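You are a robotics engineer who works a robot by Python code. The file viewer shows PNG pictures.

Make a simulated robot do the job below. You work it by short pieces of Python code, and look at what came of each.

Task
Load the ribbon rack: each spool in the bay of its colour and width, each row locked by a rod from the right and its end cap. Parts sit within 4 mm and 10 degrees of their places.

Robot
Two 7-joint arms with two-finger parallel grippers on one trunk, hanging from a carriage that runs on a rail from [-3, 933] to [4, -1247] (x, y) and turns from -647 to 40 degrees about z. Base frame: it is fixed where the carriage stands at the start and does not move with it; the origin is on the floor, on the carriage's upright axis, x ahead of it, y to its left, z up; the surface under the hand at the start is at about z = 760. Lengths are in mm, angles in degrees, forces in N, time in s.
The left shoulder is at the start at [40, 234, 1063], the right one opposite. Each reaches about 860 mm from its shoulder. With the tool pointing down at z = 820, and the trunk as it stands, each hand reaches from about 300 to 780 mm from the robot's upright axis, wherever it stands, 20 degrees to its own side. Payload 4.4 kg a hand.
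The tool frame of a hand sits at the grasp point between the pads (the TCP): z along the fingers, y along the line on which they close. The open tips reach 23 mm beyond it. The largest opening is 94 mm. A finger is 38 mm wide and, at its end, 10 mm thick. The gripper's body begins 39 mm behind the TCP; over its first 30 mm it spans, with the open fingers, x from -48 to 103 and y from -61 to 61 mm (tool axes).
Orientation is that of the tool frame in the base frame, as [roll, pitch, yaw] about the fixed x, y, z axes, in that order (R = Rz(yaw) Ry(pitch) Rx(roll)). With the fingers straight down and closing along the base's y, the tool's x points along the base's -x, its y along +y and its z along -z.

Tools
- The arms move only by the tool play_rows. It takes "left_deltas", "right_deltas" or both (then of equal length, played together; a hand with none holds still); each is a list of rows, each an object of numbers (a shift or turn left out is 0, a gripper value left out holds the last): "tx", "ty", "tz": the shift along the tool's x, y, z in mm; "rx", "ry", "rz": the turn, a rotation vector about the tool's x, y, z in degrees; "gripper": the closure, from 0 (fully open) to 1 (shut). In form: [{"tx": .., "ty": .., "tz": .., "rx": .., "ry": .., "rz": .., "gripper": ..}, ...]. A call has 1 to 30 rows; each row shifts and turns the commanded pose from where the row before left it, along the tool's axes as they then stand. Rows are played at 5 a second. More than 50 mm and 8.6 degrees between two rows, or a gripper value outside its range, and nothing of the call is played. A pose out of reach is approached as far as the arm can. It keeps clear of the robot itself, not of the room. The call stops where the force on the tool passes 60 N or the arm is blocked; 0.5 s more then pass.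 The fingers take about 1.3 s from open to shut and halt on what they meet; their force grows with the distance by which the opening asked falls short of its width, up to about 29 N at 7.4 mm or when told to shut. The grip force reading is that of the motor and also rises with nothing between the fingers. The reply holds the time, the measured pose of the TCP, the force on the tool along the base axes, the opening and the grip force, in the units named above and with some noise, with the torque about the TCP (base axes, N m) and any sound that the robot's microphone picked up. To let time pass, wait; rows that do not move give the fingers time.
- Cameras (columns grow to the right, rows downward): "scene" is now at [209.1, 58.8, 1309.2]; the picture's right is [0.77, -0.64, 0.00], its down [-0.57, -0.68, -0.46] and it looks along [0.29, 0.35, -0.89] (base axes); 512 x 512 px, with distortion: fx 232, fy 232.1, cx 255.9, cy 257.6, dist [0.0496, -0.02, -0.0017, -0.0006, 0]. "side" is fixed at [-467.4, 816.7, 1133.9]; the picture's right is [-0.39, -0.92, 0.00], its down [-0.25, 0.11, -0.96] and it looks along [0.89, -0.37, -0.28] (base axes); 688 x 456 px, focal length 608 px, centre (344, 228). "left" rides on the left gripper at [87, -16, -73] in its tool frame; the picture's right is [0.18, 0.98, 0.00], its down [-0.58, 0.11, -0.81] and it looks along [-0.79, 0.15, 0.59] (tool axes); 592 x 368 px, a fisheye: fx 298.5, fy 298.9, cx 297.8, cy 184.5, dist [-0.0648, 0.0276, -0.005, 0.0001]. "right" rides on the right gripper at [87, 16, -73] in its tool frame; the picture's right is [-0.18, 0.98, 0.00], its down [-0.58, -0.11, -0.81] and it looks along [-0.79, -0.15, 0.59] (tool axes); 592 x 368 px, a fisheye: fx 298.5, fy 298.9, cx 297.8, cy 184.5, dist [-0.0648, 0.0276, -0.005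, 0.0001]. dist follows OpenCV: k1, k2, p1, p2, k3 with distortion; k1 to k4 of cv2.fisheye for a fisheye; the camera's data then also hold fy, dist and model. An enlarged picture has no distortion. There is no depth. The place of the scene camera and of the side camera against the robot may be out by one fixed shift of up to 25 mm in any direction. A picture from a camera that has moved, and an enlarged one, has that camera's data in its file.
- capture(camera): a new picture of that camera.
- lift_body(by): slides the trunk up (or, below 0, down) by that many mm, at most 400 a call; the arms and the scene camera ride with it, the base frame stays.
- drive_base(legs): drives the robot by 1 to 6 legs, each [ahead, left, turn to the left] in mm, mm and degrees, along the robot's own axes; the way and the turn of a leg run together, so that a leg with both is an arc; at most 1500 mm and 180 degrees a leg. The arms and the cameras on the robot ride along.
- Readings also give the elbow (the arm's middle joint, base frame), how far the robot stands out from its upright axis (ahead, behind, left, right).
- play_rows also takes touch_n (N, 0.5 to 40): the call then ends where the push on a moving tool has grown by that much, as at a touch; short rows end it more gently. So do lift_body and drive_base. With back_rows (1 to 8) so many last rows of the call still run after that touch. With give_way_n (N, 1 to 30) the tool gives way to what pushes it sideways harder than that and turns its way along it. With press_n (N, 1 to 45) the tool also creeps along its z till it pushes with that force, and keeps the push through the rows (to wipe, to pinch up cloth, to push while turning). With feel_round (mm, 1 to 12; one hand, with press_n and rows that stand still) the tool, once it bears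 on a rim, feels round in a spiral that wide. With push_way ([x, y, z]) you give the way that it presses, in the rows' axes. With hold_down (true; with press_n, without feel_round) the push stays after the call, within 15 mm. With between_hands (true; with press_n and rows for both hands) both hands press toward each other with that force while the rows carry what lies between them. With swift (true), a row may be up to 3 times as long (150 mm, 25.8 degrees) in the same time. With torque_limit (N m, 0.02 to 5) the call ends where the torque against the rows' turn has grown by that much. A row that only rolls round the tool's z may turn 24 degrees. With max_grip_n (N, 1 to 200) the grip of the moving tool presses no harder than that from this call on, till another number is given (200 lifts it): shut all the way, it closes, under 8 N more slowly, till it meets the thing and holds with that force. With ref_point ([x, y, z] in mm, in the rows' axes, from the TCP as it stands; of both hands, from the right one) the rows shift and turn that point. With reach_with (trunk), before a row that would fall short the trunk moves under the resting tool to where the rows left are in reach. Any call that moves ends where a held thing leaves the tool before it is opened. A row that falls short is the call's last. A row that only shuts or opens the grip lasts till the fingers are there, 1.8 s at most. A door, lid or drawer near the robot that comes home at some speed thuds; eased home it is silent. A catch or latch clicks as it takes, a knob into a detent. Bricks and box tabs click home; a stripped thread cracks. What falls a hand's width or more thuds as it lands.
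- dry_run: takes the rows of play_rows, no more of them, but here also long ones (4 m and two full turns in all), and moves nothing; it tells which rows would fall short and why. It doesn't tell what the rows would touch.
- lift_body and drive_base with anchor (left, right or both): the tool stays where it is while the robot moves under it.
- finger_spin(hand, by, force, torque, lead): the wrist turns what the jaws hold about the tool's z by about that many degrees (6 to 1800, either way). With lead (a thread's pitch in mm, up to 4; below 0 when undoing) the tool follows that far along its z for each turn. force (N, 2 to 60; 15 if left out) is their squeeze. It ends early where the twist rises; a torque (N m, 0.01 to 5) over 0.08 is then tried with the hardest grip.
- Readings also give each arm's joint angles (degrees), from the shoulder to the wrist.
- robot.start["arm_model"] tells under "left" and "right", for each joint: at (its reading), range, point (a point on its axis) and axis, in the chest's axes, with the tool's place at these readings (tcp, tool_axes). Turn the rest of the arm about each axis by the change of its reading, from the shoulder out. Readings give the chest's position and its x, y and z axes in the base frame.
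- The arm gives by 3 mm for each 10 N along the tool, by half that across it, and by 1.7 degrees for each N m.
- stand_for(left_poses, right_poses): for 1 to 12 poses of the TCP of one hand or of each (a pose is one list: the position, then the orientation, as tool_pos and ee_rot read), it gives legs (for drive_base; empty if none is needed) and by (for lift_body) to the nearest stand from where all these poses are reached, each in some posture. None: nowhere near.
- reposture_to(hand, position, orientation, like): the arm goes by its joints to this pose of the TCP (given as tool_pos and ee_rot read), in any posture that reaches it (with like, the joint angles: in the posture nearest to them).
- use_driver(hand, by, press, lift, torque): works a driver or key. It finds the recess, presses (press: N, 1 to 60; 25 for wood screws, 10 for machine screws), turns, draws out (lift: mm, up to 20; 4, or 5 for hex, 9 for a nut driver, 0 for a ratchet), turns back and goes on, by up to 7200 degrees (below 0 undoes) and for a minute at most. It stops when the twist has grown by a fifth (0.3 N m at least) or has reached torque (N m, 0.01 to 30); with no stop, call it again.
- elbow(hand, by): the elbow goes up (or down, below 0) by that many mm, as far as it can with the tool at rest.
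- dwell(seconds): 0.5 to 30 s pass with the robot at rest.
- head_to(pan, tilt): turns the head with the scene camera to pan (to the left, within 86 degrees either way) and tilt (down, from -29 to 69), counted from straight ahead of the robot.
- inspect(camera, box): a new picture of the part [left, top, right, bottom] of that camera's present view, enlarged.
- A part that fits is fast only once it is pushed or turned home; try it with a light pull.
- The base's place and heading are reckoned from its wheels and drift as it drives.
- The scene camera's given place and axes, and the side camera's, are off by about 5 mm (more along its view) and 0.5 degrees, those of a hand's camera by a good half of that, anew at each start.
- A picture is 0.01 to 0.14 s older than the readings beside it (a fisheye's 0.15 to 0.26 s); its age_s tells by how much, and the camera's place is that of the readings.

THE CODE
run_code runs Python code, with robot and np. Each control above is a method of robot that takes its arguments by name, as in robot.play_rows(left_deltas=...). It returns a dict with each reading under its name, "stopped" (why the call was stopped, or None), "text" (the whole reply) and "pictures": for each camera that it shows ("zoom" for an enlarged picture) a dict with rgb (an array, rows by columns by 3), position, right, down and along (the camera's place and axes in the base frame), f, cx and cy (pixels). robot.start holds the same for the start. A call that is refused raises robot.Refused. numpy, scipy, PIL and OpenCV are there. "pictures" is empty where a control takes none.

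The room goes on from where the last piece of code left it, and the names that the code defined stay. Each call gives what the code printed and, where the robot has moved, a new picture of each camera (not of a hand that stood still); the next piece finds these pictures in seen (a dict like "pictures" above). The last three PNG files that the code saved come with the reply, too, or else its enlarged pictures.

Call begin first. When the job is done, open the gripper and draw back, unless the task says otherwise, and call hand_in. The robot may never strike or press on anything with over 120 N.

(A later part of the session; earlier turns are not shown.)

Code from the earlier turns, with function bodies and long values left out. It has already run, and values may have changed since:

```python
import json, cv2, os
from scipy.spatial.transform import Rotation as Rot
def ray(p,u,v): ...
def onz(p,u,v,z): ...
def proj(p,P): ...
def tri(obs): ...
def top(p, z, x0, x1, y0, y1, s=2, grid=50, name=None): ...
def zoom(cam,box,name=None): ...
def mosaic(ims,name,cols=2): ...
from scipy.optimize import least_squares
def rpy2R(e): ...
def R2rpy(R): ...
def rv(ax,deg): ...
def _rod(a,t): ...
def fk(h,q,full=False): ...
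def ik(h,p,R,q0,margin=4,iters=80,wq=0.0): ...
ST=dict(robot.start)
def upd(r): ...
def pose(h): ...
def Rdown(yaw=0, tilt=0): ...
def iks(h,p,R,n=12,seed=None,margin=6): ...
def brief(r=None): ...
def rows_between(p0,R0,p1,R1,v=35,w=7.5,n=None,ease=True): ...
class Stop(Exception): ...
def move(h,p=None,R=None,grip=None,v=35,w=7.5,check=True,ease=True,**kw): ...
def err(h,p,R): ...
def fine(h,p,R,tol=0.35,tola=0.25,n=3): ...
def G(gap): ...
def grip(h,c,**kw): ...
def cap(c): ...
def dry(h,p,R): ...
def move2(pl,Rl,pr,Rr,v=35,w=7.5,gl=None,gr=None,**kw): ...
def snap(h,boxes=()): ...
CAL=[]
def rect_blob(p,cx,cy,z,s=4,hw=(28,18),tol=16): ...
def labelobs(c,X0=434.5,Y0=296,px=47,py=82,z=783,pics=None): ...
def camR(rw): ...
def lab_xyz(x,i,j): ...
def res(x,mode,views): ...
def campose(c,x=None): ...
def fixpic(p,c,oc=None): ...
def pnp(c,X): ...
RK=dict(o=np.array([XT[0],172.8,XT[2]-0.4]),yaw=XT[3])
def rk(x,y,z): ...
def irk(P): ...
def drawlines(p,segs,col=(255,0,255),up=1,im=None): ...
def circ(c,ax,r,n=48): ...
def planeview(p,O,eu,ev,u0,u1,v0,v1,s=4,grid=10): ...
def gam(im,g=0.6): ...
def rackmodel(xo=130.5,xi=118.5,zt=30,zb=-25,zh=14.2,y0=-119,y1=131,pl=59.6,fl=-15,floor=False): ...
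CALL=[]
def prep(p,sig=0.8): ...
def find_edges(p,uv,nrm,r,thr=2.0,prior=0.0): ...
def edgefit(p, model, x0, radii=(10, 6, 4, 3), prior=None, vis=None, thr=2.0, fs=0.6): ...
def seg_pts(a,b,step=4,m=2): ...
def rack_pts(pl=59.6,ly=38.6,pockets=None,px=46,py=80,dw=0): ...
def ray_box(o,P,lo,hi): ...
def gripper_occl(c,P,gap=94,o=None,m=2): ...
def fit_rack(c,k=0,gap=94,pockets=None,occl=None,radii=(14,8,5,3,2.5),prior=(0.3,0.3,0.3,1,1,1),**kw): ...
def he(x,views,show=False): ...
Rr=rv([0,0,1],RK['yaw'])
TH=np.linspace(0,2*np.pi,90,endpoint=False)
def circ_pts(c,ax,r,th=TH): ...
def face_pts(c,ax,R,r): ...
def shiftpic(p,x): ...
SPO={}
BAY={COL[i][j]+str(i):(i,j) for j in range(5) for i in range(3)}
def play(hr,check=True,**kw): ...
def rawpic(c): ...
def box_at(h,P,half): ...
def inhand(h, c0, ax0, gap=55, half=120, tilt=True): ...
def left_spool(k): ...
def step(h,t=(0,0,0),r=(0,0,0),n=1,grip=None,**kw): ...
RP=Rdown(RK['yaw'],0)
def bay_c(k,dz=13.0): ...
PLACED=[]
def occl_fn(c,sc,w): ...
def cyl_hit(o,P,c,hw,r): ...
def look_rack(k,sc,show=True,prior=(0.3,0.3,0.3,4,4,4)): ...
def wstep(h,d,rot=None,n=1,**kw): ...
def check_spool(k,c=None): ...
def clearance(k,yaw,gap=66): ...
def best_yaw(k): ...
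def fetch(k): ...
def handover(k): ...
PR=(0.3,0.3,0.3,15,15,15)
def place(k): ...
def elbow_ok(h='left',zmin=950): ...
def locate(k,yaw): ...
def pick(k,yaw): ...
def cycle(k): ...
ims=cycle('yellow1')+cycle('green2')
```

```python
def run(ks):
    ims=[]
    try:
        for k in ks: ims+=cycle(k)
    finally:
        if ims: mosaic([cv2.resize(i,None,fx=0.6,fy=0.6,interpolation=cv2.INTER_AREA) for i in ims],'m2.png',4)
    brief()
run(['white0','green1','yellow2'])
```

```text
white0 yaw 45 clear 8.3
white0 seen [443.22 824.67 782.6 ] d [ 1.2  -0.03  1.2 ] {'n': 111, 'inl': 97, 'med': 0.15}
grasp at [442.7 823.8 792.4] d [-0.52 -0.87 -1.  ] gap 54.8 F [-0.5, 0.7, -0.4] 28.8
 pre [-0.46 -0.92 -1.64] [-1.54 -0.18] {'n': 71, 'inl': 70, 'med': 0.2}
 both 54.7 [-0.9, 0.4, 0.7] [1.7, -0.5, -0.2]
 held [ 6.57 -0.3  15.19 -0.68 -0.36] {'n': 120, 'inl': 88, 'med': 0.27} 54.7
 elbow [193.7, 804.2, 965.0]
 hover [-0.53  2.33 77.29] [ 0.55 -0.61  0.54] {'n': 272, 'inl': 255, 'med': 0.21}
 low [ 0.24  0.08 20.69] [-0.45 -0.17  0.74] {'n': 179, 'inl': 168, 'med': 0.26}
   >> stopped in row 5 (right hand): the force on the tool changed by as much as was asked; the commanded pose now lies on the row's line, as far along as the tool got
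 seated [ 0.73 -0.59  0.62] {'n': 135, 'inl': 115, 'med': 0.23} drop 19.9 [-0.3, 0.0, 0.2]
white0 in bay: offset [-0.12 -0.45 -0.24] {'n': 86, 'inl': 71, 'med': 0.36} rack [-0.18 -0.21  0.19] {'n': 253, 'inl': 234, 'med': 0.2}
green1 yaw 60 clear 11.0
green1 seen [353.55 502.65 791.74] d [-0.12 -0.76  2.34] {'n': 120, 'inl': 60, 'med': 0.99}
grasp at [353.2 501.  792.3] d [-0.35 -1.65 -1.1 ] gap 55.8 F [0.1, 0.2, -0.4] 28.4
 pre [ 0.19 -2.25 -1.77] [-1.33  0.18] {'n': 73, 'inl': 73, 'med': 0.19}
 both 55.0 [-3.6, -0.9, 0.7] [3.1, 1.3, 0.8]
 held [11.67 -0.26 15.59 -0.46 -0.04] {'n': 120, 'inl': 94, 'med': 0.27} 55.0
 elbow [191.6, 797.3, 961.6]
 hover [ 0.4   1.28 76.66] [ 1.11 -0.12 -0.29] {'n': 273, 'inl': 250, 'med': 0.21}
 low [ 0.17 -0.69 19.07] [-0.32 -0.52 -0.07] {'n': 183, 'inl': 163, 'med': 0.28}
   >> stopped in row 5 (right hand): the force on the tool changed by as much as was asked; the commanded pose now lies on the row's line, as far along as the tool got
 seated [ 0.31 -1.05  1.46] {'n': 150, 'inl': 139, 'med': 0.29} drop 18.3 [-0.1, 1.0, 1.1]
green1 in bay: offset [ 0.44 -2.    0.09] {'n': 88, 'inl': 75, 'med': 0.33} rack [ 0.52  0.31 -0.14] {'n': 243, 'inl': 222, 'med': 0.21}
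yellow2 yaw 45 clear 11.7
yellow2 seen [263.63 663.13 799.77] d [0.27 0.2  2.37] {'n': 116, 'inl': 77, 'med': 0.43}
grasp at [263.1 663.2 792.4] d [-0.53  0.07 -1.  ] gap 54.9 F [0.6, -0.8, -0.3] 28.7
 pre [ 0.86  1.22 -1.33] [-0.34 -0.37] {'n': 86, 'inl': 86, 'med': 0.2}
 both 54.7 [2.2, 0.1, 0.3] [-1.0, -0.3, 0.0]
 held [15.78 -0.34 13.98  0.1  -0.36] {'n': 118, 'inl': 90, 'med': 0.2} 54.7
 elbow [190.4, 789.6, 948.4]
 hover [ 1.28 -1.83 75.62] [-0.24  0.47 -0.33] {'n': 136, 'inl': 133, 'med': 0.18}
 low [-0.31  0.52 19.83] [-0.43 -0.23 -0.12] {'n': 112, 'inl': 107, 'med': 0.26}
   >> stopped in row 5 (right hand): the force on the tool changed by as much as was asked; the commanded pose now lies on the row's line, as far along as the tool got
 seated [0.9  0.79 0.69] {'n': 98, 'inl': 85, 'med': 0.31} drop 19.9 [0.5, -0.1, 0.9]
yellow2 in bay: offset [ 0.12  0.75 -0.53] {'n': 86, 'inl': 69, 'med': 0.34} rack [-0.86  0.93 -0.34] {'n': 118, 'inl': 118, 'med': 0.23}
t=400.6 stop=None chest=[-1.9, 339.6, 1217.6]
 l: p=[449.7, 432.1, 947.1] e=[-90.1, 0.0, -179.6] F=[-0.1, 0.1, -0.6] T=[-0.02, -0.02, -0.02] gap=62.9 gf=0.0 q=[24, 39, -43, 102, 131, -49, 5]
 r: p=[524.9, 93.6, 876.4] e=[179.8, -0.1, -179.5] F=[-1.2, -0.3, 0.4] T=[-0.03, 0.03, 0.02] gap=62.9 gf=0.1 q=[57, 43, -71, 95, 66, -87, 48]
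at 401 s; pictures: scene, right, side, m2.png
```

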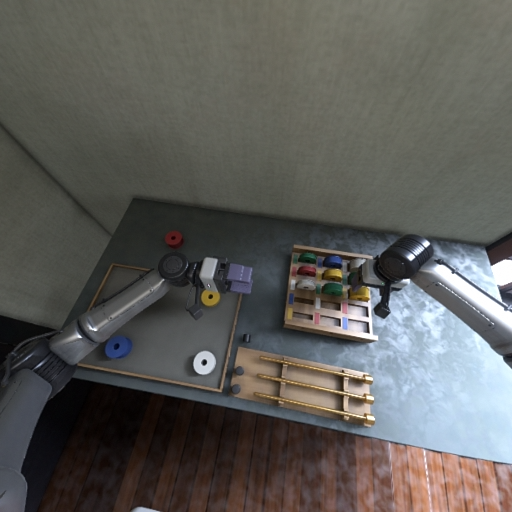

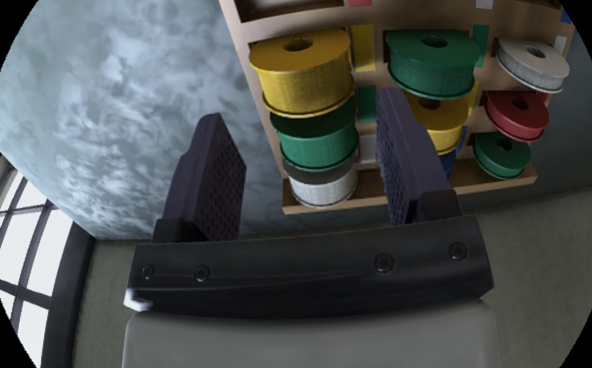

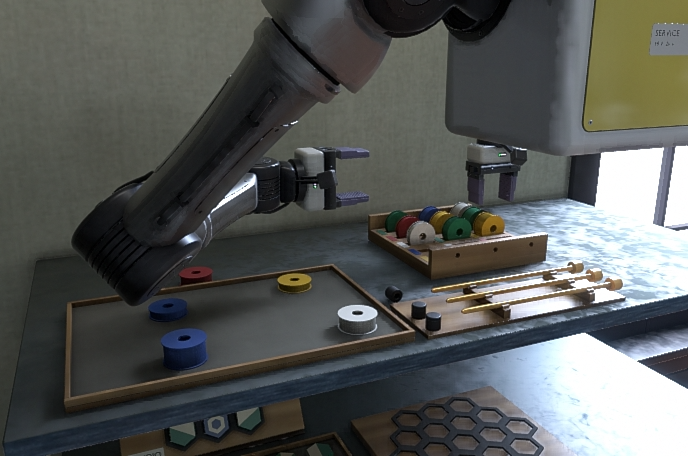

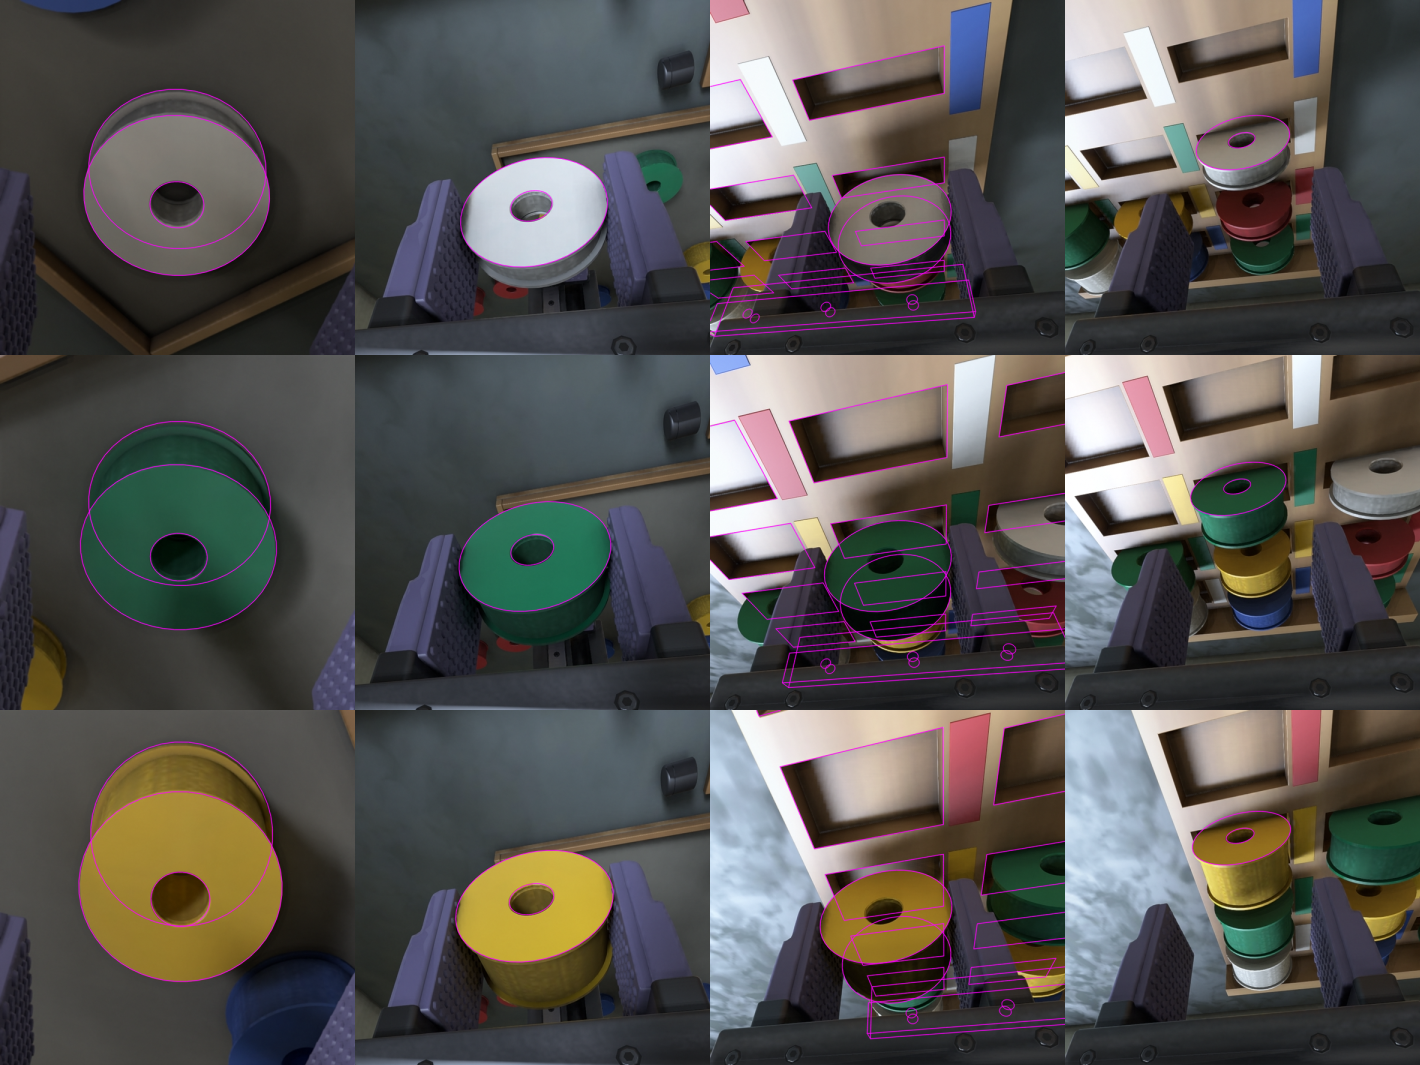

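```python
run(['blue0','white1','red2'])
```

```text
elbow raised [208.6, 810.3, 979.1]
blue0 yaw 0 clear 62.0
blue0 seen [415.57 745.15 784.31] d [-0.39  0.29  2.91] {'n': 112, 'inl': 93, 'med': 0.18}
grasp at [415.1 744.2 792.5] d [-0.47 -0.95 -0.9 ] gap 54.9 F [-0.8, 0.2, 0.5] 29.0
 pre [-0.33 -1.68 -1.09] [-1.1   0.41] {'n': 65, 'inl': 64, 'med': 0.15}
 both 55.1 [-0.3, -0.5, -0.3] [1.1, -0.1, 0.6]
 held [ 6.72 -0.23 15.84 -0.2   0.29] {'n': 119, 'inl': 94, 'med': 0.22} 55.1
 elbow [201.0, 808.7, 973.3]
 hover [-0.07  0.29 75.1 ] [ 0.31 -0.57  0.9 ] {'n': 274, 'inl': 255, 'med': 0.19}
 low [ 0.74 -0.93 19.94] [0.32 0.3  0.65] {'n': 174, 'inl': 156, 'med': 0.26}
 low [ 0.76 -0.08 20.07] [-0.36  0.25 -0.22] {'n': 173, 'inl': 159, 'med': 0.28}
 low [-0.75 -0.09 20.09] [ 0.63 -0.06 -0.91] {'n': 177, 'inl': 162, 'med': 0.25}
   >> stopped in row 5 (right hand): the force on the tool changed by as much as was asked; the commanded pose now lies on the row's line, as far along as the tool got
 seated [-0.44  0.25  1.08] {'n': 117, 'inl': 107, 'med': 0.25} drop 18.8 [-0.4, 1.1, 0.1]
blue0 in bay: offset [-0.29  1.88  0.1 ] {'n': 87, 'inl': 63, 'med': 0.42} rack [ 0.76  0.7  -0.27] {'n': 296, 'inl': 273, 'med': 0.23}
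white1 yaw 90 clear 12.2
white1 seen [263.65 503.36 791.  ] d [0.43 0.56 1.6 ] {'n': 118, 'inl': 75, 'med': 0.58}
grasp at [265.  504.5 793.7] d [1.35 1.14 0.3 ] gap 55.1 F [0.3, -0.1, 0.5] 29.3
 pre [ 0.89  1.48 -2.61] [-0.47  0.36] {'n': 84, 'inl': 84, 'med': 0.16}
 both 54.6 [0.7, -0.2, 0.4] [0.0, -0.2, 0.0]
 held [10.81 -0.2  16.05  0.14  0.3 ] {'n': 120, 'inl': 88, 'med': 0.26} 54.6
 elbow [177.7, 784.0, 932.7]
 hover [ 0.57  0.59 75.43] [ 0.35 -0.45 -0.05] {'n': 284, 'inl': 265, 'med': 0.19}
 low [-0.1   1.01 21.69] [-0.83 -1.14  0.32] {'n': 186, 'inl': 166, 'med': 0.32}
 low [ 1.07  0.12 20.76] [-0.26 -0.82  1.38] {'n': 183, 'inl': 160, 'med': 0.29}
 low [ 0.09  0.04 20.65] [ 0.36 -0.71  0.78] {'n': 184, 'inl': 163, 'med': 0.26}
   >> stopped in row 5 (right hand): the force on the tool changed by as much as was asked; the commanded pose now lies on the row's line, as far along as the tool got
 seated [-0.47 -0.77  0.64] {'n': 124, 'inl': 109, 'med': 0.25} drop 19.3 [0.5, 1.3, -0.3]
white1 in bay: offset [-0.22 -0.06  0.09] {'n': 88, 'inl': 73, 'med': 0.29} rack [-0.37 -0.91  0.08] {'n': 281, 'inl': 255, 'med': 0.25}
 elbow raised [204.2, 812.7, 982.6]
red2 yaw 0 clear 35.6
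red2 seen [624.1  715.21 790.27] d [ 1.15  0.72 -1.03] {'n': 106, 'inl': 88, 'med': 0.15}
grasp at [624.8 714.2 788.4] d [ 0.7  -1.01  1.1 ] gap 55.1 F [0.0, -0.7, 0.1] 28.7
 pre [ 0.01 -0.2  -1.17] [-0.57  0.03] {'n': 84, 'inl': 84, 'med': 0.21}
 both 55.2 [-0.3, 0.8, -0.2] [0.2, -0.1, -0.9]
 held [14.79 -0.27 15.95 -0.04 -0.  ] {'n': 118, 'inl': 89, 'med': 0.22} 55.2
 elbow [202.6, 808.1, 973.5]
 hover [-1.07  0.51 76.38] [ 0.52 -0.07 -0.6 ] {'n': 161, 'inl': 161, 'med': 0.2}
 low [-0.19  0.78 20.36] [-0.2   0.81  0.38] {'n': 112, 'inl': 108, 'med': 0.3}
   >> stopped in row 5 (right hand): the force on the tool changed by as much as was asked; the commanded pose now lies on the row's line, as far along as the tool got
 seated [ 1.17 -0.64  0.89] {'n': 89, 'inl': 89, 'med': 0.33} drop 19.8 [0.1, 0.1, 0.4]
red2 in bay: offset [1.14 0.7  0.03] {'n': 88, 'inl': 71, 'med': 0.29} rack [-0.11 -0.55 -0.71] {'n': 103, 'inl': 102, 'med': 0.21}
t=512.5 stop=None chest=[-1.5, 339.3, 1217.8]
 l: p=[449.8, 434.0, 945.7] e=[-90.1, -0.1, 179.9] F=[-1.0, -0.1, 0.0] T=[-0.02, -0.02, -0.01] gap=63.2 gf=0.1 q=[30, 42, -51, 102, 140, -46, -1]
 r: p=[480.3, 91.6, 878.7] e=[-179.9, -0.1, -179.8] F=[0.0, 0.0, -0.1] T=[0.01, -0.04, 0.03] gap=63.1 gf=0.0 q=[52, 47, -67, 105, 64, -90, 53]
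at 512 s; pictures: scene, right, left, side, m2.png
```

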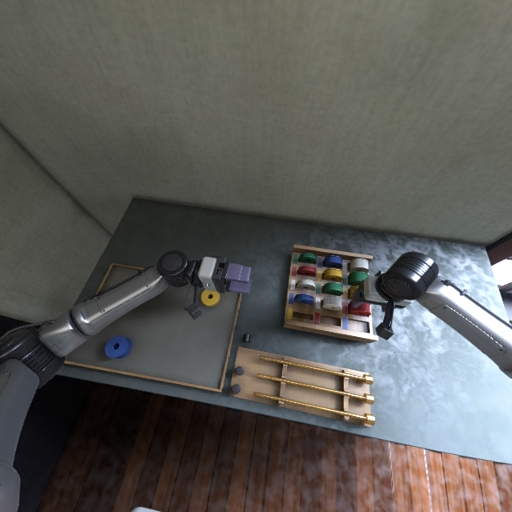

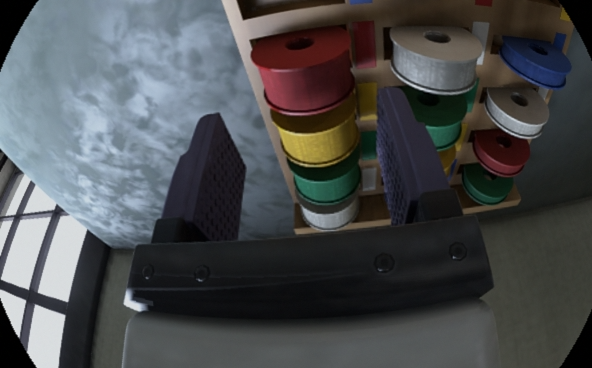

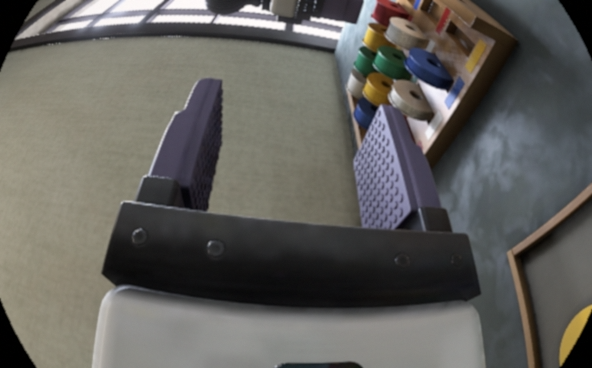

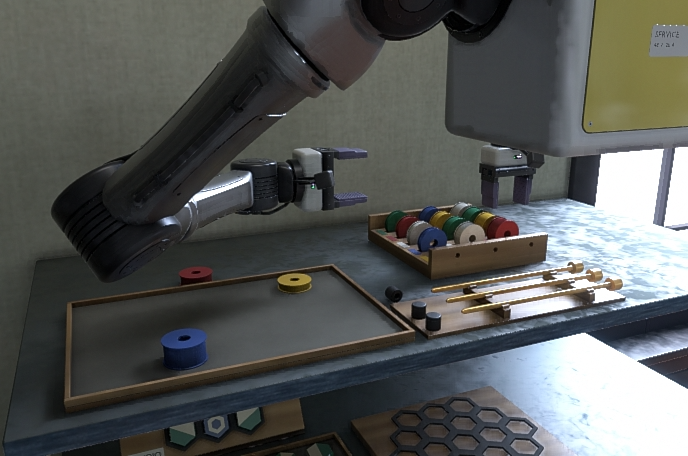

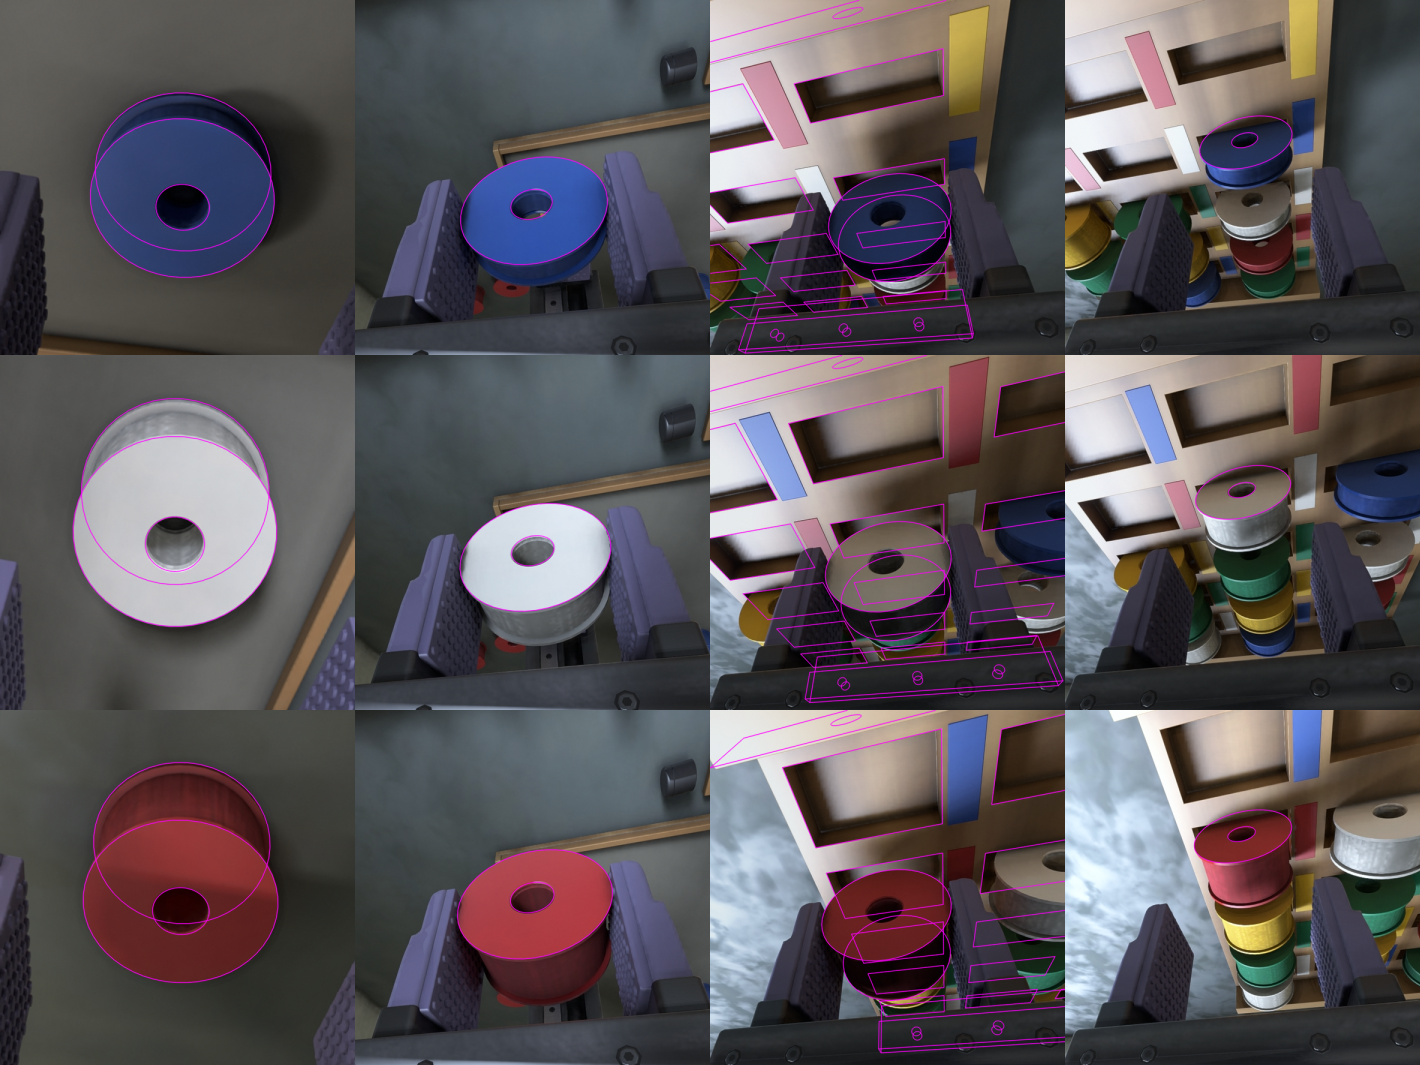

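```python
def wall_pts(w,parts='all'):
    xo,xi,zt,zb,zh,rh,y0,y1,yh=w
    out=[]
    def seg(a,b,n,tag):
        a=np.array(a,float);b=np.array(b,float);s=np.linspace(0.02,0.98,n)[:,None];d=(b-a)/np.linalg.norm(b-a);out.append((a+s*(b-a),np.tile(d,(n,1)),tag))
    seg((-xo,y0,zt),(-xo,y1,zt),60,'to');seg((-xi,y0,zt),(-xi,y1,zt),60,'ti')
    seg((-xo,y0,zb),(-xo,y1,zb),30,'bo')
    for y in(y0,y1):
        seg((-xo,y,zt),(-xi,y,zt),5,'te');seg((-xo,y,zt),(-xo,y,zb),14,'ve')
    for i in range(3):
        P,T=circ_pts((-xo,80*(1-i)+yh,zh),(1,0,0),rh,TH[::4]);out.append((P,T,'ho'))
        P,T=circ_pts((-xi,80*(1-i)+yh,zh),(1,0,0),rh,TH[::4]);out.append((P,T,'hi'))
    P=np.vstack([o[0] for o in out]);T=np.vstack([o[1] for o in out]);tag=np.concatenate([[o[2]]*len(o[0]) for o in out])
    return P,T,tag
W0=np.array([130.5,118.5,30,-25,14.2,4.7,-119,131,0])
use=[CAL[0],CAL[1],CAL[2],CAL[3],CAL[7],CALL[0],CALL[3],CALL[4]]
for c in use: fit_rack(c,prior=(0.1,0.1,0.1,8,8,8),radii=(8,5,3,2.5))
pics=[fixpic(c['z'][0],c,c['oc']) for c in use]
w=W0.copy()
for r_ in(8,5,3,2.5):
    data=[]
    Pm,Tm,tag=wall_pts(w);P=RK['o']+Pm@Rr.T;T=Tm@Rr.T
    for c,p in zip(use,pics):
        o=irk(p['position'])
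        v=~gripper_occl(c,P)&(((P-p['position'])@p['along'])>10)
        if o[0]>-w[0]-8: v&=~np.isin(tag,['ho','bo','ve'])
        if o[0]<-w[1]+8: v&=tag!='hi'
        uv=proj(p,P);t=proj(p,P+0.05*T)-uv;t/=np.linalg.norm(t,axis=1)[:,None];n=np.stack([-t[:,1],t[:,0]],1)
        off,ok,b=find_edges(p,np.clip(uv,-1e3,3e3),n,r_,1.5,prior=0.7);ok&=v
        data.append((p,ok,uv+off[:,None]*n,n))
    def f(w):
        P=RK['o']+wall_pts(w)[0]@Rr.T
        return np.concatenate([((proj(p,P[ok])-tg[ok])*n[ok]).sum(1) for p,ok,tg,n in data])
    s=least_squares(f,w,loss='cauchy',f_scale=max(0.6,r_/6));w=s.x
print(w,np.median(np.abs(s.fun)),[d[1].sum() for d in data]);WP=w.copy()
rackmodel.__defaults__=(w[0],w[1],w[2],w[3],w[4],w[6],w[7],59.3,-15,False)
mosaic([drawlines(dict(pics[k],rgb=gam(pics[k]['rgb'])),rackmodel()) for k in(1,2,4,5,6,7)],'m1.png',3)
```

```text
[ 129.92  118.08   29.91  -23.89   14.09    4.67 -117.3   132.12    0.02] 0.22567938226448064 [np.int64(160), np.int64(127), np.int64(106), np.int64(83), np.int64(95), np.int64(30), np.int64(137), np.int64(0)]
at 512 s; pictures: m1.png
```

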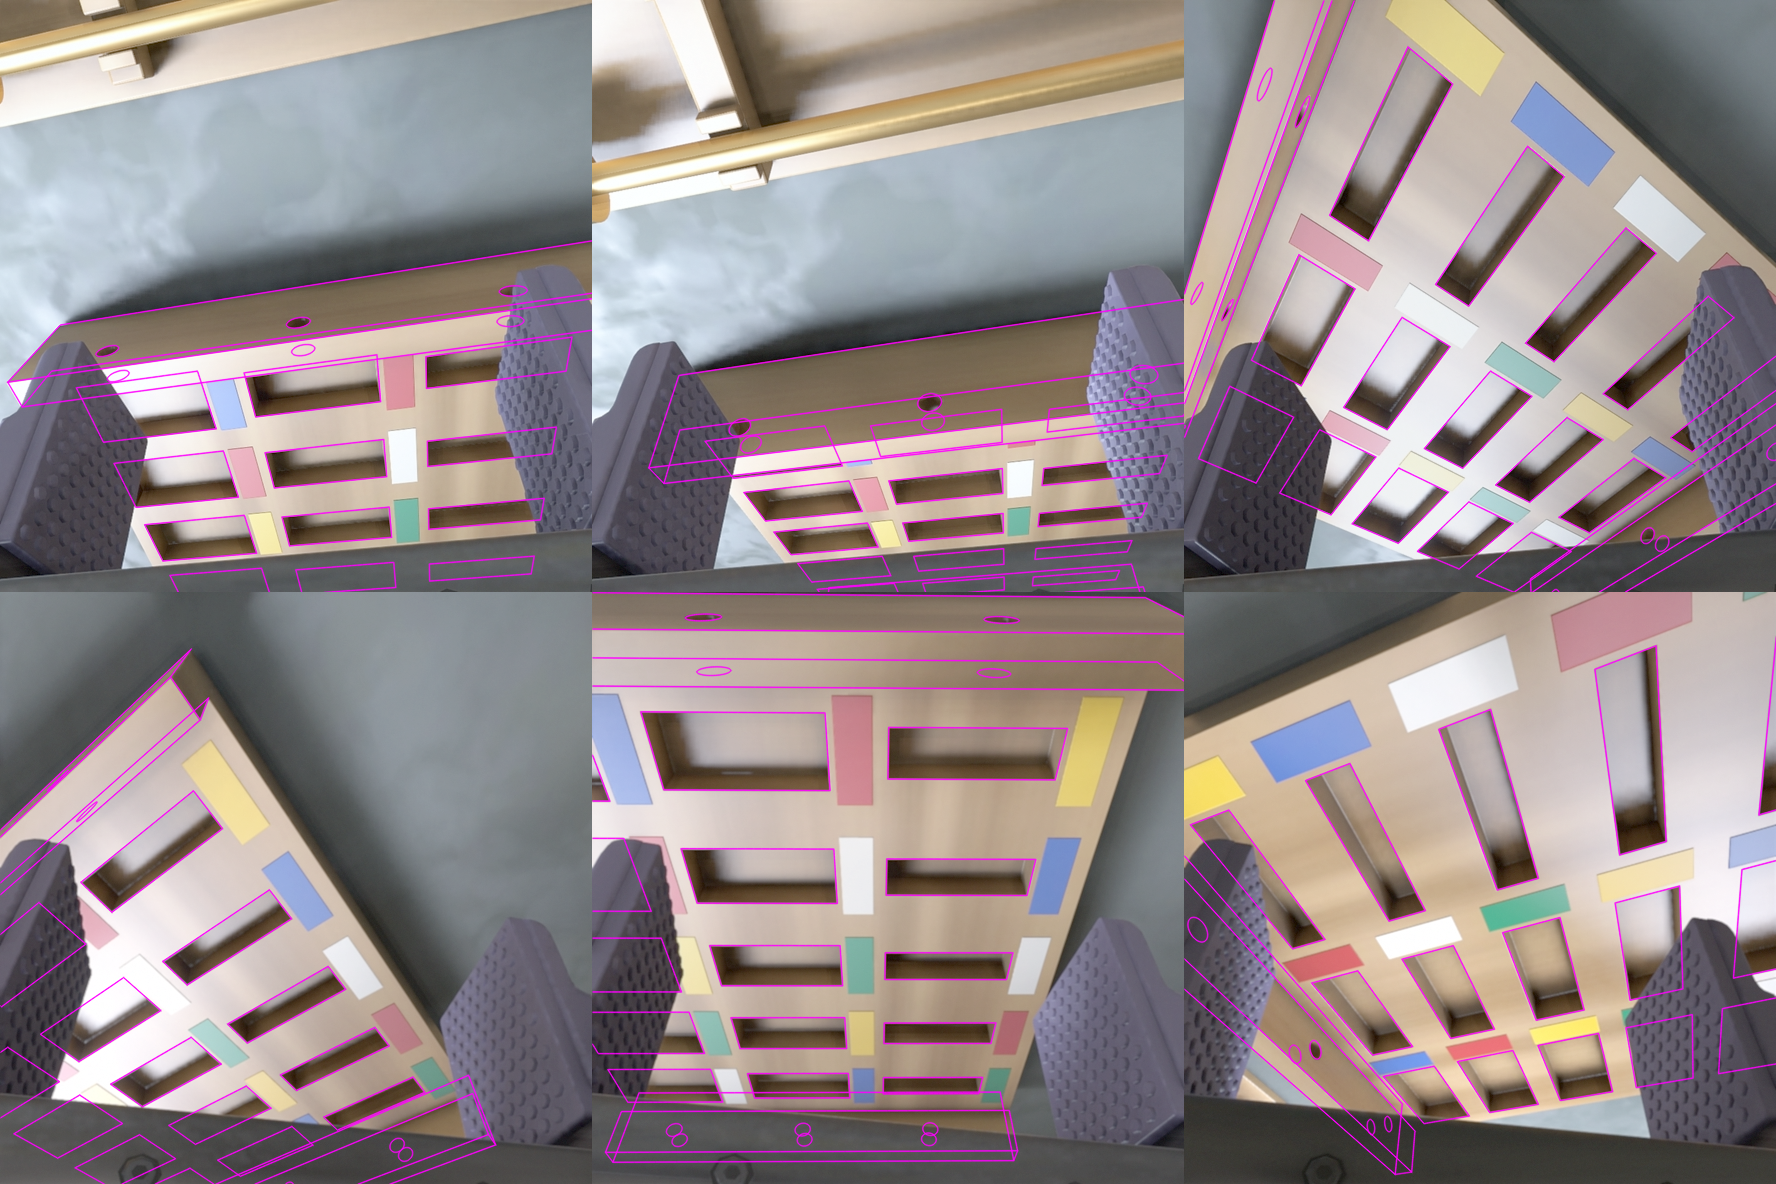

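```python
WP=np.array([130,118,30,-24,14.05,4.67,-117.3,132.1,0])
def fit_rack(c,k=0,gap=94,pockets=None,occl=None,radii=(14,8,5,3,2.5),prior=(0.3,0.3,0.3,1,1,1),plate=True,**kw):
    p=fixpic(c['z'][k],c); Pm,Tm=rack_pts(pockets=pockets,**kw); R0=rv([0,0,1],RK['yaw'])
    o=irk(p['position'])
    v0=~(ray_box(o,Pm,[-131.5,-121,-25],[-116.5,133,31])|ray_box(o,Pm,[116.5,-121,-25],[131.5,133,31]))
    if not plate: v0[:]=False
    Pw,Tw,tag=wall_pts(WP);vw=tag!='bo'
    if o[0]>-WP[0]-8: vw&=~np.isin(tag,['ho','bo','ve'])
    if o[0]<-WP[1]+8: vw&=tag!='hi'
    Pm=np.vstack([Pm,Pw]);Tm=np.vstack([Tm,Tw]);v0=np.r_[v0,vw]
    def model(x):
        R=Rot.from_rotvec(np.radians(x[3:6])).as_matrix()@R0
        return RK['o']+x[:3]+Pm@R.T,Tm@R.T
    def vis(P,uv,x):
        v=v0&~gripper_occl(c,P,gap)
        return v if occl is None else v&~occl(P,p)
    x,info=edgefit(p,model,np.zeros(6),radii=radii,prior=np.array(prior),vis=vis)
    D=Rot.from_rotvec(np.radians(x[3:6])).as_matrix()
    o_,Rc=campose(c)
    c['oc']=(RK['o']+D.T@(o_-RK['o']-x[:3]),D.T@Rc)
    return x,info
def look_rack(k,sc,show=True,prior=(0.3,0.3,0.3,4,4,4)):
    c=snap('right',[[150,0,450,240]])
    x,info=fit_rack(c,gap=57,occl=occl_fn(c,sc,SPO[k]['w']),radii=(12,8,5,3,2.5),prior=prior,pockets=[b for kk,b in BAY.items() if kk not in PLACED])
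    o0,R0=campose(c);o1,R1=c['oc'];D=R1@R0.T
    pt=o1+D@(c['p']-o0);Rt=D@c['R']
    Cs=pt+Rt@np.array(sc)
    im=None
    if show:
        p=fixpic(c['z'][0],c,c['oc']);w=SPO[k]['w']
        im=drawlines(p,rackmodel()+[circ(Cs+Rt[:,0]*w/2,Rt[:,0],28),circ(Cs-Rt[:,0]*w/2,Rt[:,0],28)])
    return dict(c=c,pt=pt,Rt=Rt,Cs=Cs,info=info,im=im,dp=pt-c['p'],dr=np.degrees(Rot.from_matrix(D).as_rotvec()))
ims=cycle('yellow0');mosaic(ims,'m1.png',2);brief()
```

```text
yellow0 yaw 0 clear 33.2
yellow0 seen [444.51 536.15 783.16] d [-0.27 -0.96  1.76] {'n': 115, 'inl': 100, 'med': 0.18}
grasp at [443.1 536.9 794.2] d [-1.41  0.75  0.8 ] gap 55.5 F [-0.3, 0.2, -0.4] 28.8
 pre [ 1.52 -1.33 -2.88] [-0.49 -0.15] {'n': 74, 'inl': 74, 'med': 0.22}
 both 55.3 [-0.4, 0.9, 0.2] [1.2, 0.3, 0.6]
 held [ 6.11 -0.28 15.26  0.34 -0.25] {'n': 120, 'inl': 96, 'med': 0.23} 55.3
 elbow [194.1, 804.5, 966.9]
 hover [-0.91 -0.3  74.76] [-0.45  0.37  1.89] {'n': 277, 'inl': 260, 'med': 0.13}
 low [-0.6  -0.71 20.08] [-0.61 -0.2   0.51] {'n': 134, 'inl': 118, 'med': 0.21}
 low [ 0.4   0.3  20.23] [0.09 0.61 1.36] {'n': 126, 'inl': 115, 'med': 0.18}
   >> stopped in row 3 (right hand): the force on the tool changed by as much as was asked; the commanded pose now lies on the row's line, as far along as the tool got
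 seated [ 1.35  0.35 15.45] {'n': 124, 'inl': 114, 'med': 0.18} drop 4.1 [0.5, 0.8, 0.5]
Traceback (most recent call last):
  File "code40", line 34, in <module>
    ims=cycle('yellow0');mosaic(ims,'m1.png',2);brief()
  File "code35", line 33, in cycle
    elbow_ok();a=fetch(k);b=handover(k);print(' elbow',ST['left_elbow']);c=place(k);return [a,b]+c
                                                                           ~~~~~^^^
  File "code33", line 57, in place
    if z0-pose('right')[0][2]<e[2]-4.5: mosaic([L2['im']],'m1.png',1);raise Stop('not seated')
                                                                      ^^^^^^^^^^^^^^^^^^^^^^^^
Stop: not seated
at 544 s; pictures: scene, right, left, side, m1.png
```

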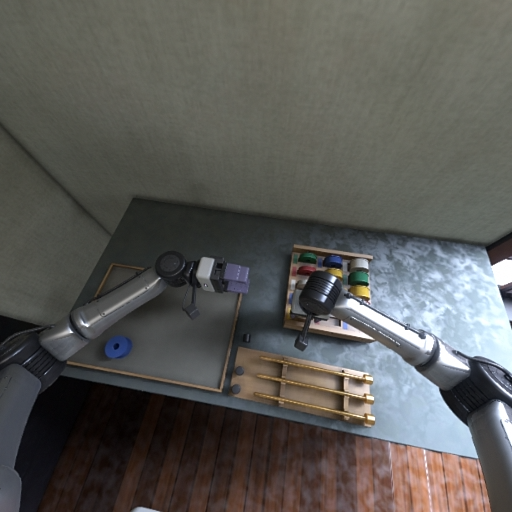

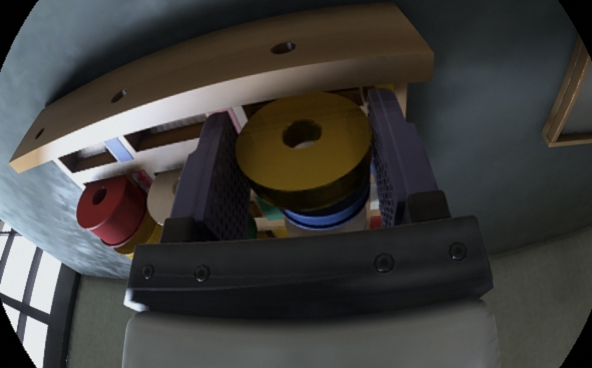

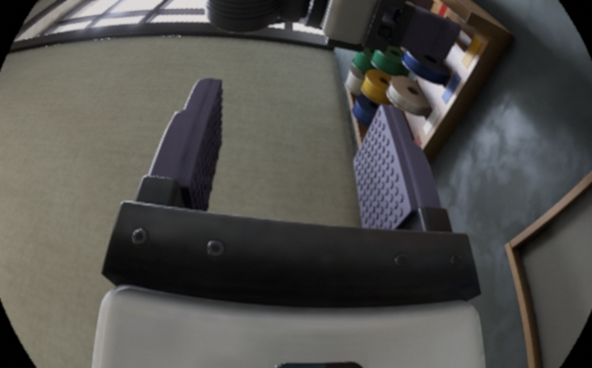

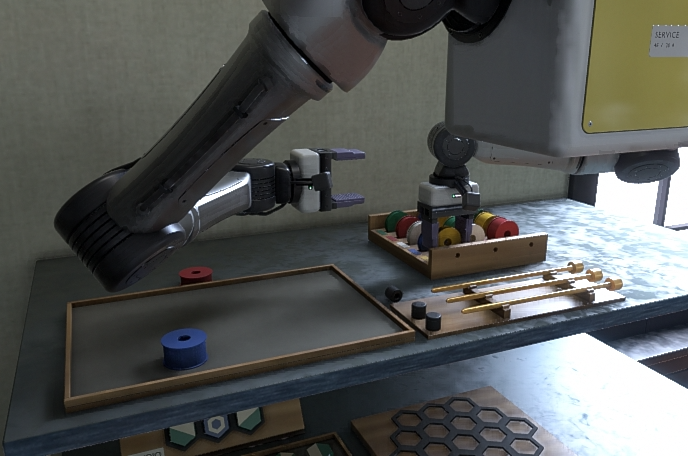

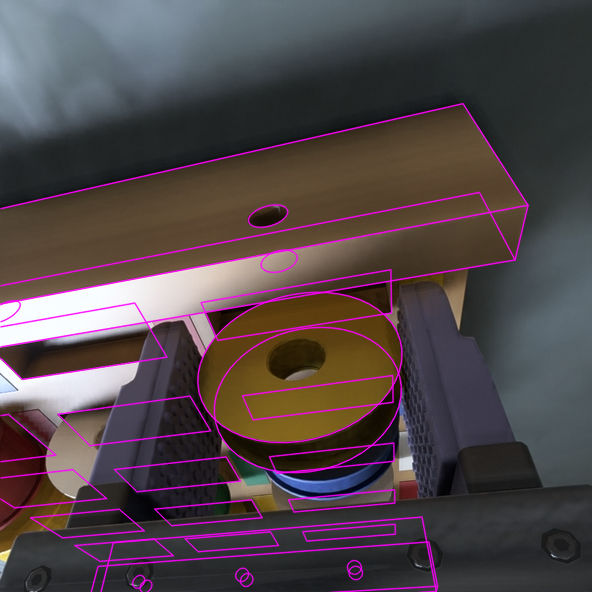

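```python
def seat(k):
    s=SPO[k];sc=s['sc']
    for attempt in range(4):
        for it in range(4):
            L=look_rack(k,sc,prior=PR);e=L['Cs']-bay_c(k);print(' low',e,L['dp'],L['info'])
            if np.abs(L['dp']).max()>3.5 or np.abs(e[:2]).max()>4: mosaic([L['im']],'m1.png',1);raise Stop('rack fit off')
            if abs(e[0])<0.45 and abs(e[1])<0.8: break
            wstep('right',[-e[0]*0.8,-e[1]*0.8,0])
        r=wstep('right',[0,0,-e[2]-2],n=5,touch_n=4,check=False)
        L2=look_rack(k,sc,prior=PR);e2=L2['Cs']-bay_c(k);print(' seated',e2,L2['info'],ST['right_force'])
        if e2[2]<2.5: break
        wstep('right',[-e2[0]*0.8,0,2.0])
    else:
        mosaic([L2['im']],'m1.png',1);raise Stop('not seated')
    grip('right',G(63)); step('right',(0,0,-62),n=3); PLACED.append(k)
    return [L2['im'],check_spool(k)]
def place(k):
    s=SPO[k];sc=s['sc']
    move('right',bay_c(k,88)-RP@sc,RP)
    L=look_rack(k,sc,show=False,prior=PR);print(' hover',L['Cs']-bay_c(k),L['dp'],L['info'])
    if np.abs(L['dp']).max()>3.5: raise Stop('rack fit off')
    wstep('right',bay_c(k,32)-L['Cs'],n=3)
    return seat(k)
wstep('right',[-1.1,0,2.0])
ims=seat('yellow0');mosaic(ims,'m1.png',2);brief()
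```

```text
low [ 0.12  0.24 17.35] [-0.09  0.85  0.38] {'n': 125, 'inl': 114, 'med': 0.18}
   >> stopped in row 5 (right hand): the force on the tool changed by as much as was asked; the commanded pose now lies on the row's line, as far along as the tool got
 seated [-0.13  0.29  1.68] {'n': 114, 'inl': 112, 'med': 0.18} [0.8, 0.6, 0.9]
yellow0 in bay: offset [ 0.87 -3.05  0.07] {'n': 86, 'inl': 66, 'med': 0.35} rack [ 0.17  0.55 -0.32] {'n': 286, 'inl': 274, 'med': 0.14}
t=549.5 stop=None chest=[-0.3, 339.0, 1216.1]
 l: p=[448.6, 438.7, 944.4] e=[-90.4, 0.4, 179.9] F=[0.5, 0.3, 0.7] T=[0.01, 0.03, -0.03] gap=63.3 gf=0.0 q=[27, 42, -48, 102, 136, -47, 1]
 r: p=[432.9, 253.2, 878.3] e=[179.9, 0.1, 179.6] F=[0.2, -0.1, -0.2] T=[0.03, -0.01, -0.02] gap=63.3 gf=0.2 q=[49, 28, -69, 110, 56, -100, 72]
at 549 s; pictures: scene, right, side, m1.png
```

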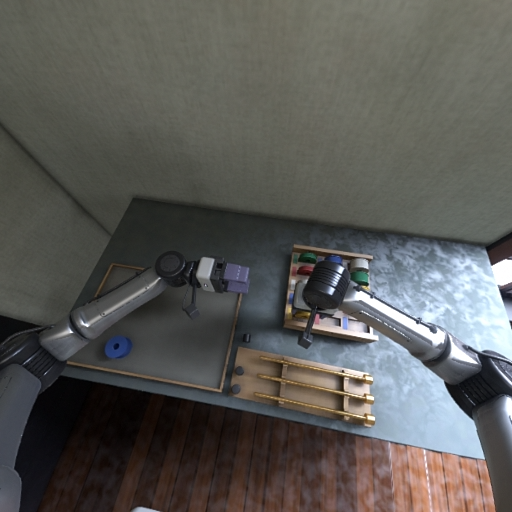

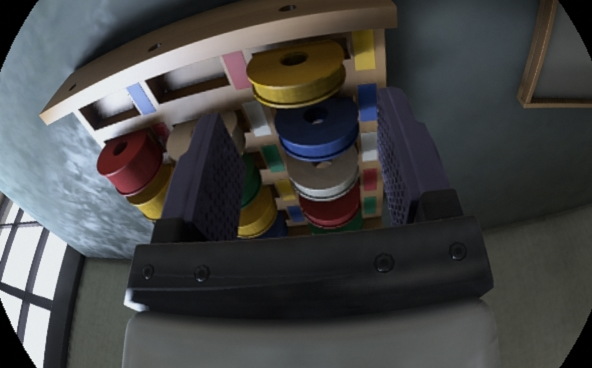

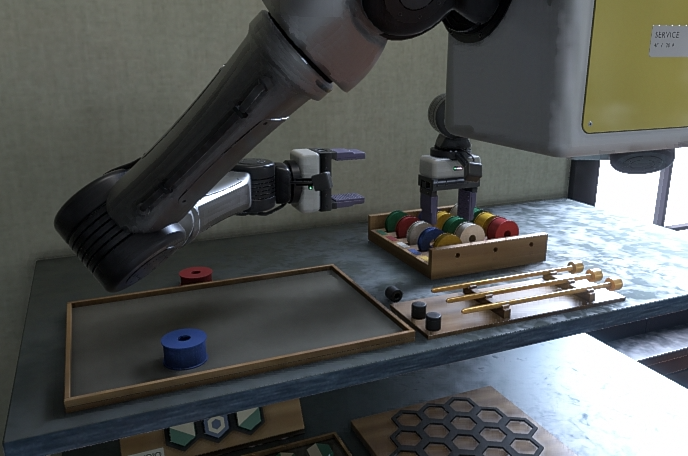

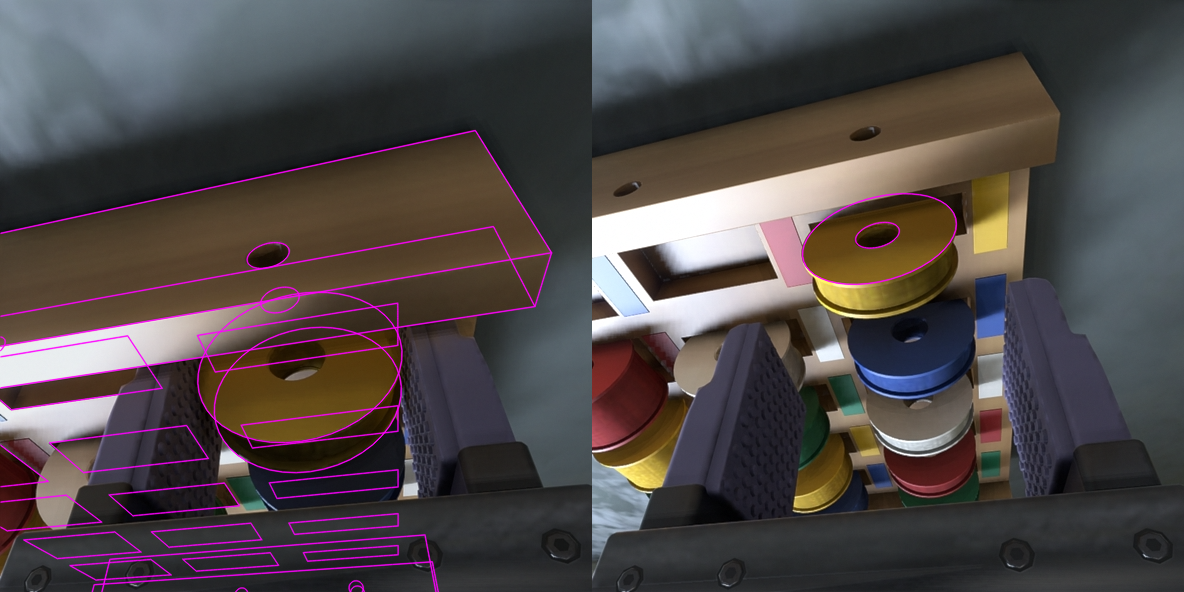

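```python
run(['red1','blue2'])
```

```text
red1 yaw 0 clear 14.4
red1 seen [539.32 682.41 783.13] d [-1.08  0.02 -0.17] {'n': 112, 'inl': 94, 'med': 0.16}
grasp at [541.8 682.1 788.1] d [ 2.48 -0.31  0.8 ] gap 55.4 F [-0.6, -0.4, 0.4] 28.7
 pre [ 3.19  0.65 -1.71] [-0.52 -0.2 ] {'n': 78, 'inl': 77, 'med': 0.24}
 both 55.4 [-1.2, -1.9, 0.0] [1.2, 1.4, 0.0]
 held [10.63 -0.31 16.95 -0.   -0.28] {'n': 120, 'inl': 88, 'med': 0.27} 55.4
 elbow [192.4, 798.0, 957.1]
 hover [-0.55 -1.98 76.12] [ 0.62 -0.84  0.93] {'n': 278, 'inl': 270, 'med': 0.14}
 low [ 0.28  1.1  18.98] [-1.25  0.73  1.1 ] {'n': 107, 'inl': 102, 'med': 0.17}
 low [ 0.23  0.01 18.84] [ 0.7  -0.19  0.86] {'n': 99, 'inl': 94, 'med': 0.16}
   >> stopped in row 5 (right hand): the force on the tool changed by as much as was asked; the commanded pose now lies on the row's line, as far along as the tool got
 seated [-0.74 -0.4   1.8 ] {'n': 95, 'inl': 93, 'med': 0.1} [0.1, 0.2, -0.7]
red1 in bay: offset [-0.03  1.28  0.06] {'n': 84, 'inl': 67, 'med': 0.31} rack [-0.8   0.27 -0.21] {'n': 269, 'inl': 262, 'med': 0.14}
blue2 yaw 0 clear 38.7
blue2 seen [262.38 742.24 799.99] d [-0.3  -1.77  2.59] {'n': 115, 'inl': 97, 'med': 0.19}
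grasp at [263.5 742.8 792. ] d [ 1.12  0.56 -1.4 ] gap 55.0 F [-0.2, -0.3, 0.1] 28.7
 pre [-2.28  0.24 -1.08] [-0.56 -0.25] {'n': 86, 'inl': 85, 'med': 0.21}
 both 54.7 [-1.2, 0.9, -0.8] [0.0, -0.4, 0.1]
 held [14.77 -0.35 15.5   0.02 -0.42] {'n': 117, 'inl': 87, 'med': 0.22} 54.7
 elbow [187.6, 788.6, 944.3]
 hover [ 0.74  0.36 73.57] [ 0.   -0.2   0.73] {'n': 176, 'inl': 169, 'med': 0.24}
 low [-0.05  0.71 18.64] [0.12 0.4  0.6 ] {'n': 91, 'inl': 84, 'med': 0.36}
   >> stopped in row 5 (right hand): the force on the tool changed by as much as was asked; the commanded pose now lies on the row's line, as far along as the tool got
 seated [0.81 0.58 0.66] {'n': 89, 'inl': 84, 'med': 0.31} [-0.4, -0.5, 0.2]
blue2 in bay: offset [0.92 1.26 0.06] {'n': 84, 'inl': 70, 'med': 0.42} rack [-0.02 -0.77 -0.07] {'n': 145, 'inl': 141, 'med': 0.25}
t=622.1 stop=None chest=[-1.2, 339.5, 1217.3]
 l: p=[448.7, 429.7, 946.1] e=[-90.1, -0.2, -179.8] F=[-0.2, -0.1, -0.1] T=[-0.03, -0.01, 0.04] gap=63.1 gf=0.0 q=[24, 38, -43, 102, 131, -49, 5]
 r: p=[433.6, 90.7, 877.9] e=[179.9, 0.0, -179.7] F=[1.0, -0.8, -0.6] T=[0.0, 0.01, 0.0] gap=62.7 gf=0.0 q=[45, 50, -62, 114, 62, -92, 56]
at 622 s; pictures: scene, right, left, side, m2.png
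```

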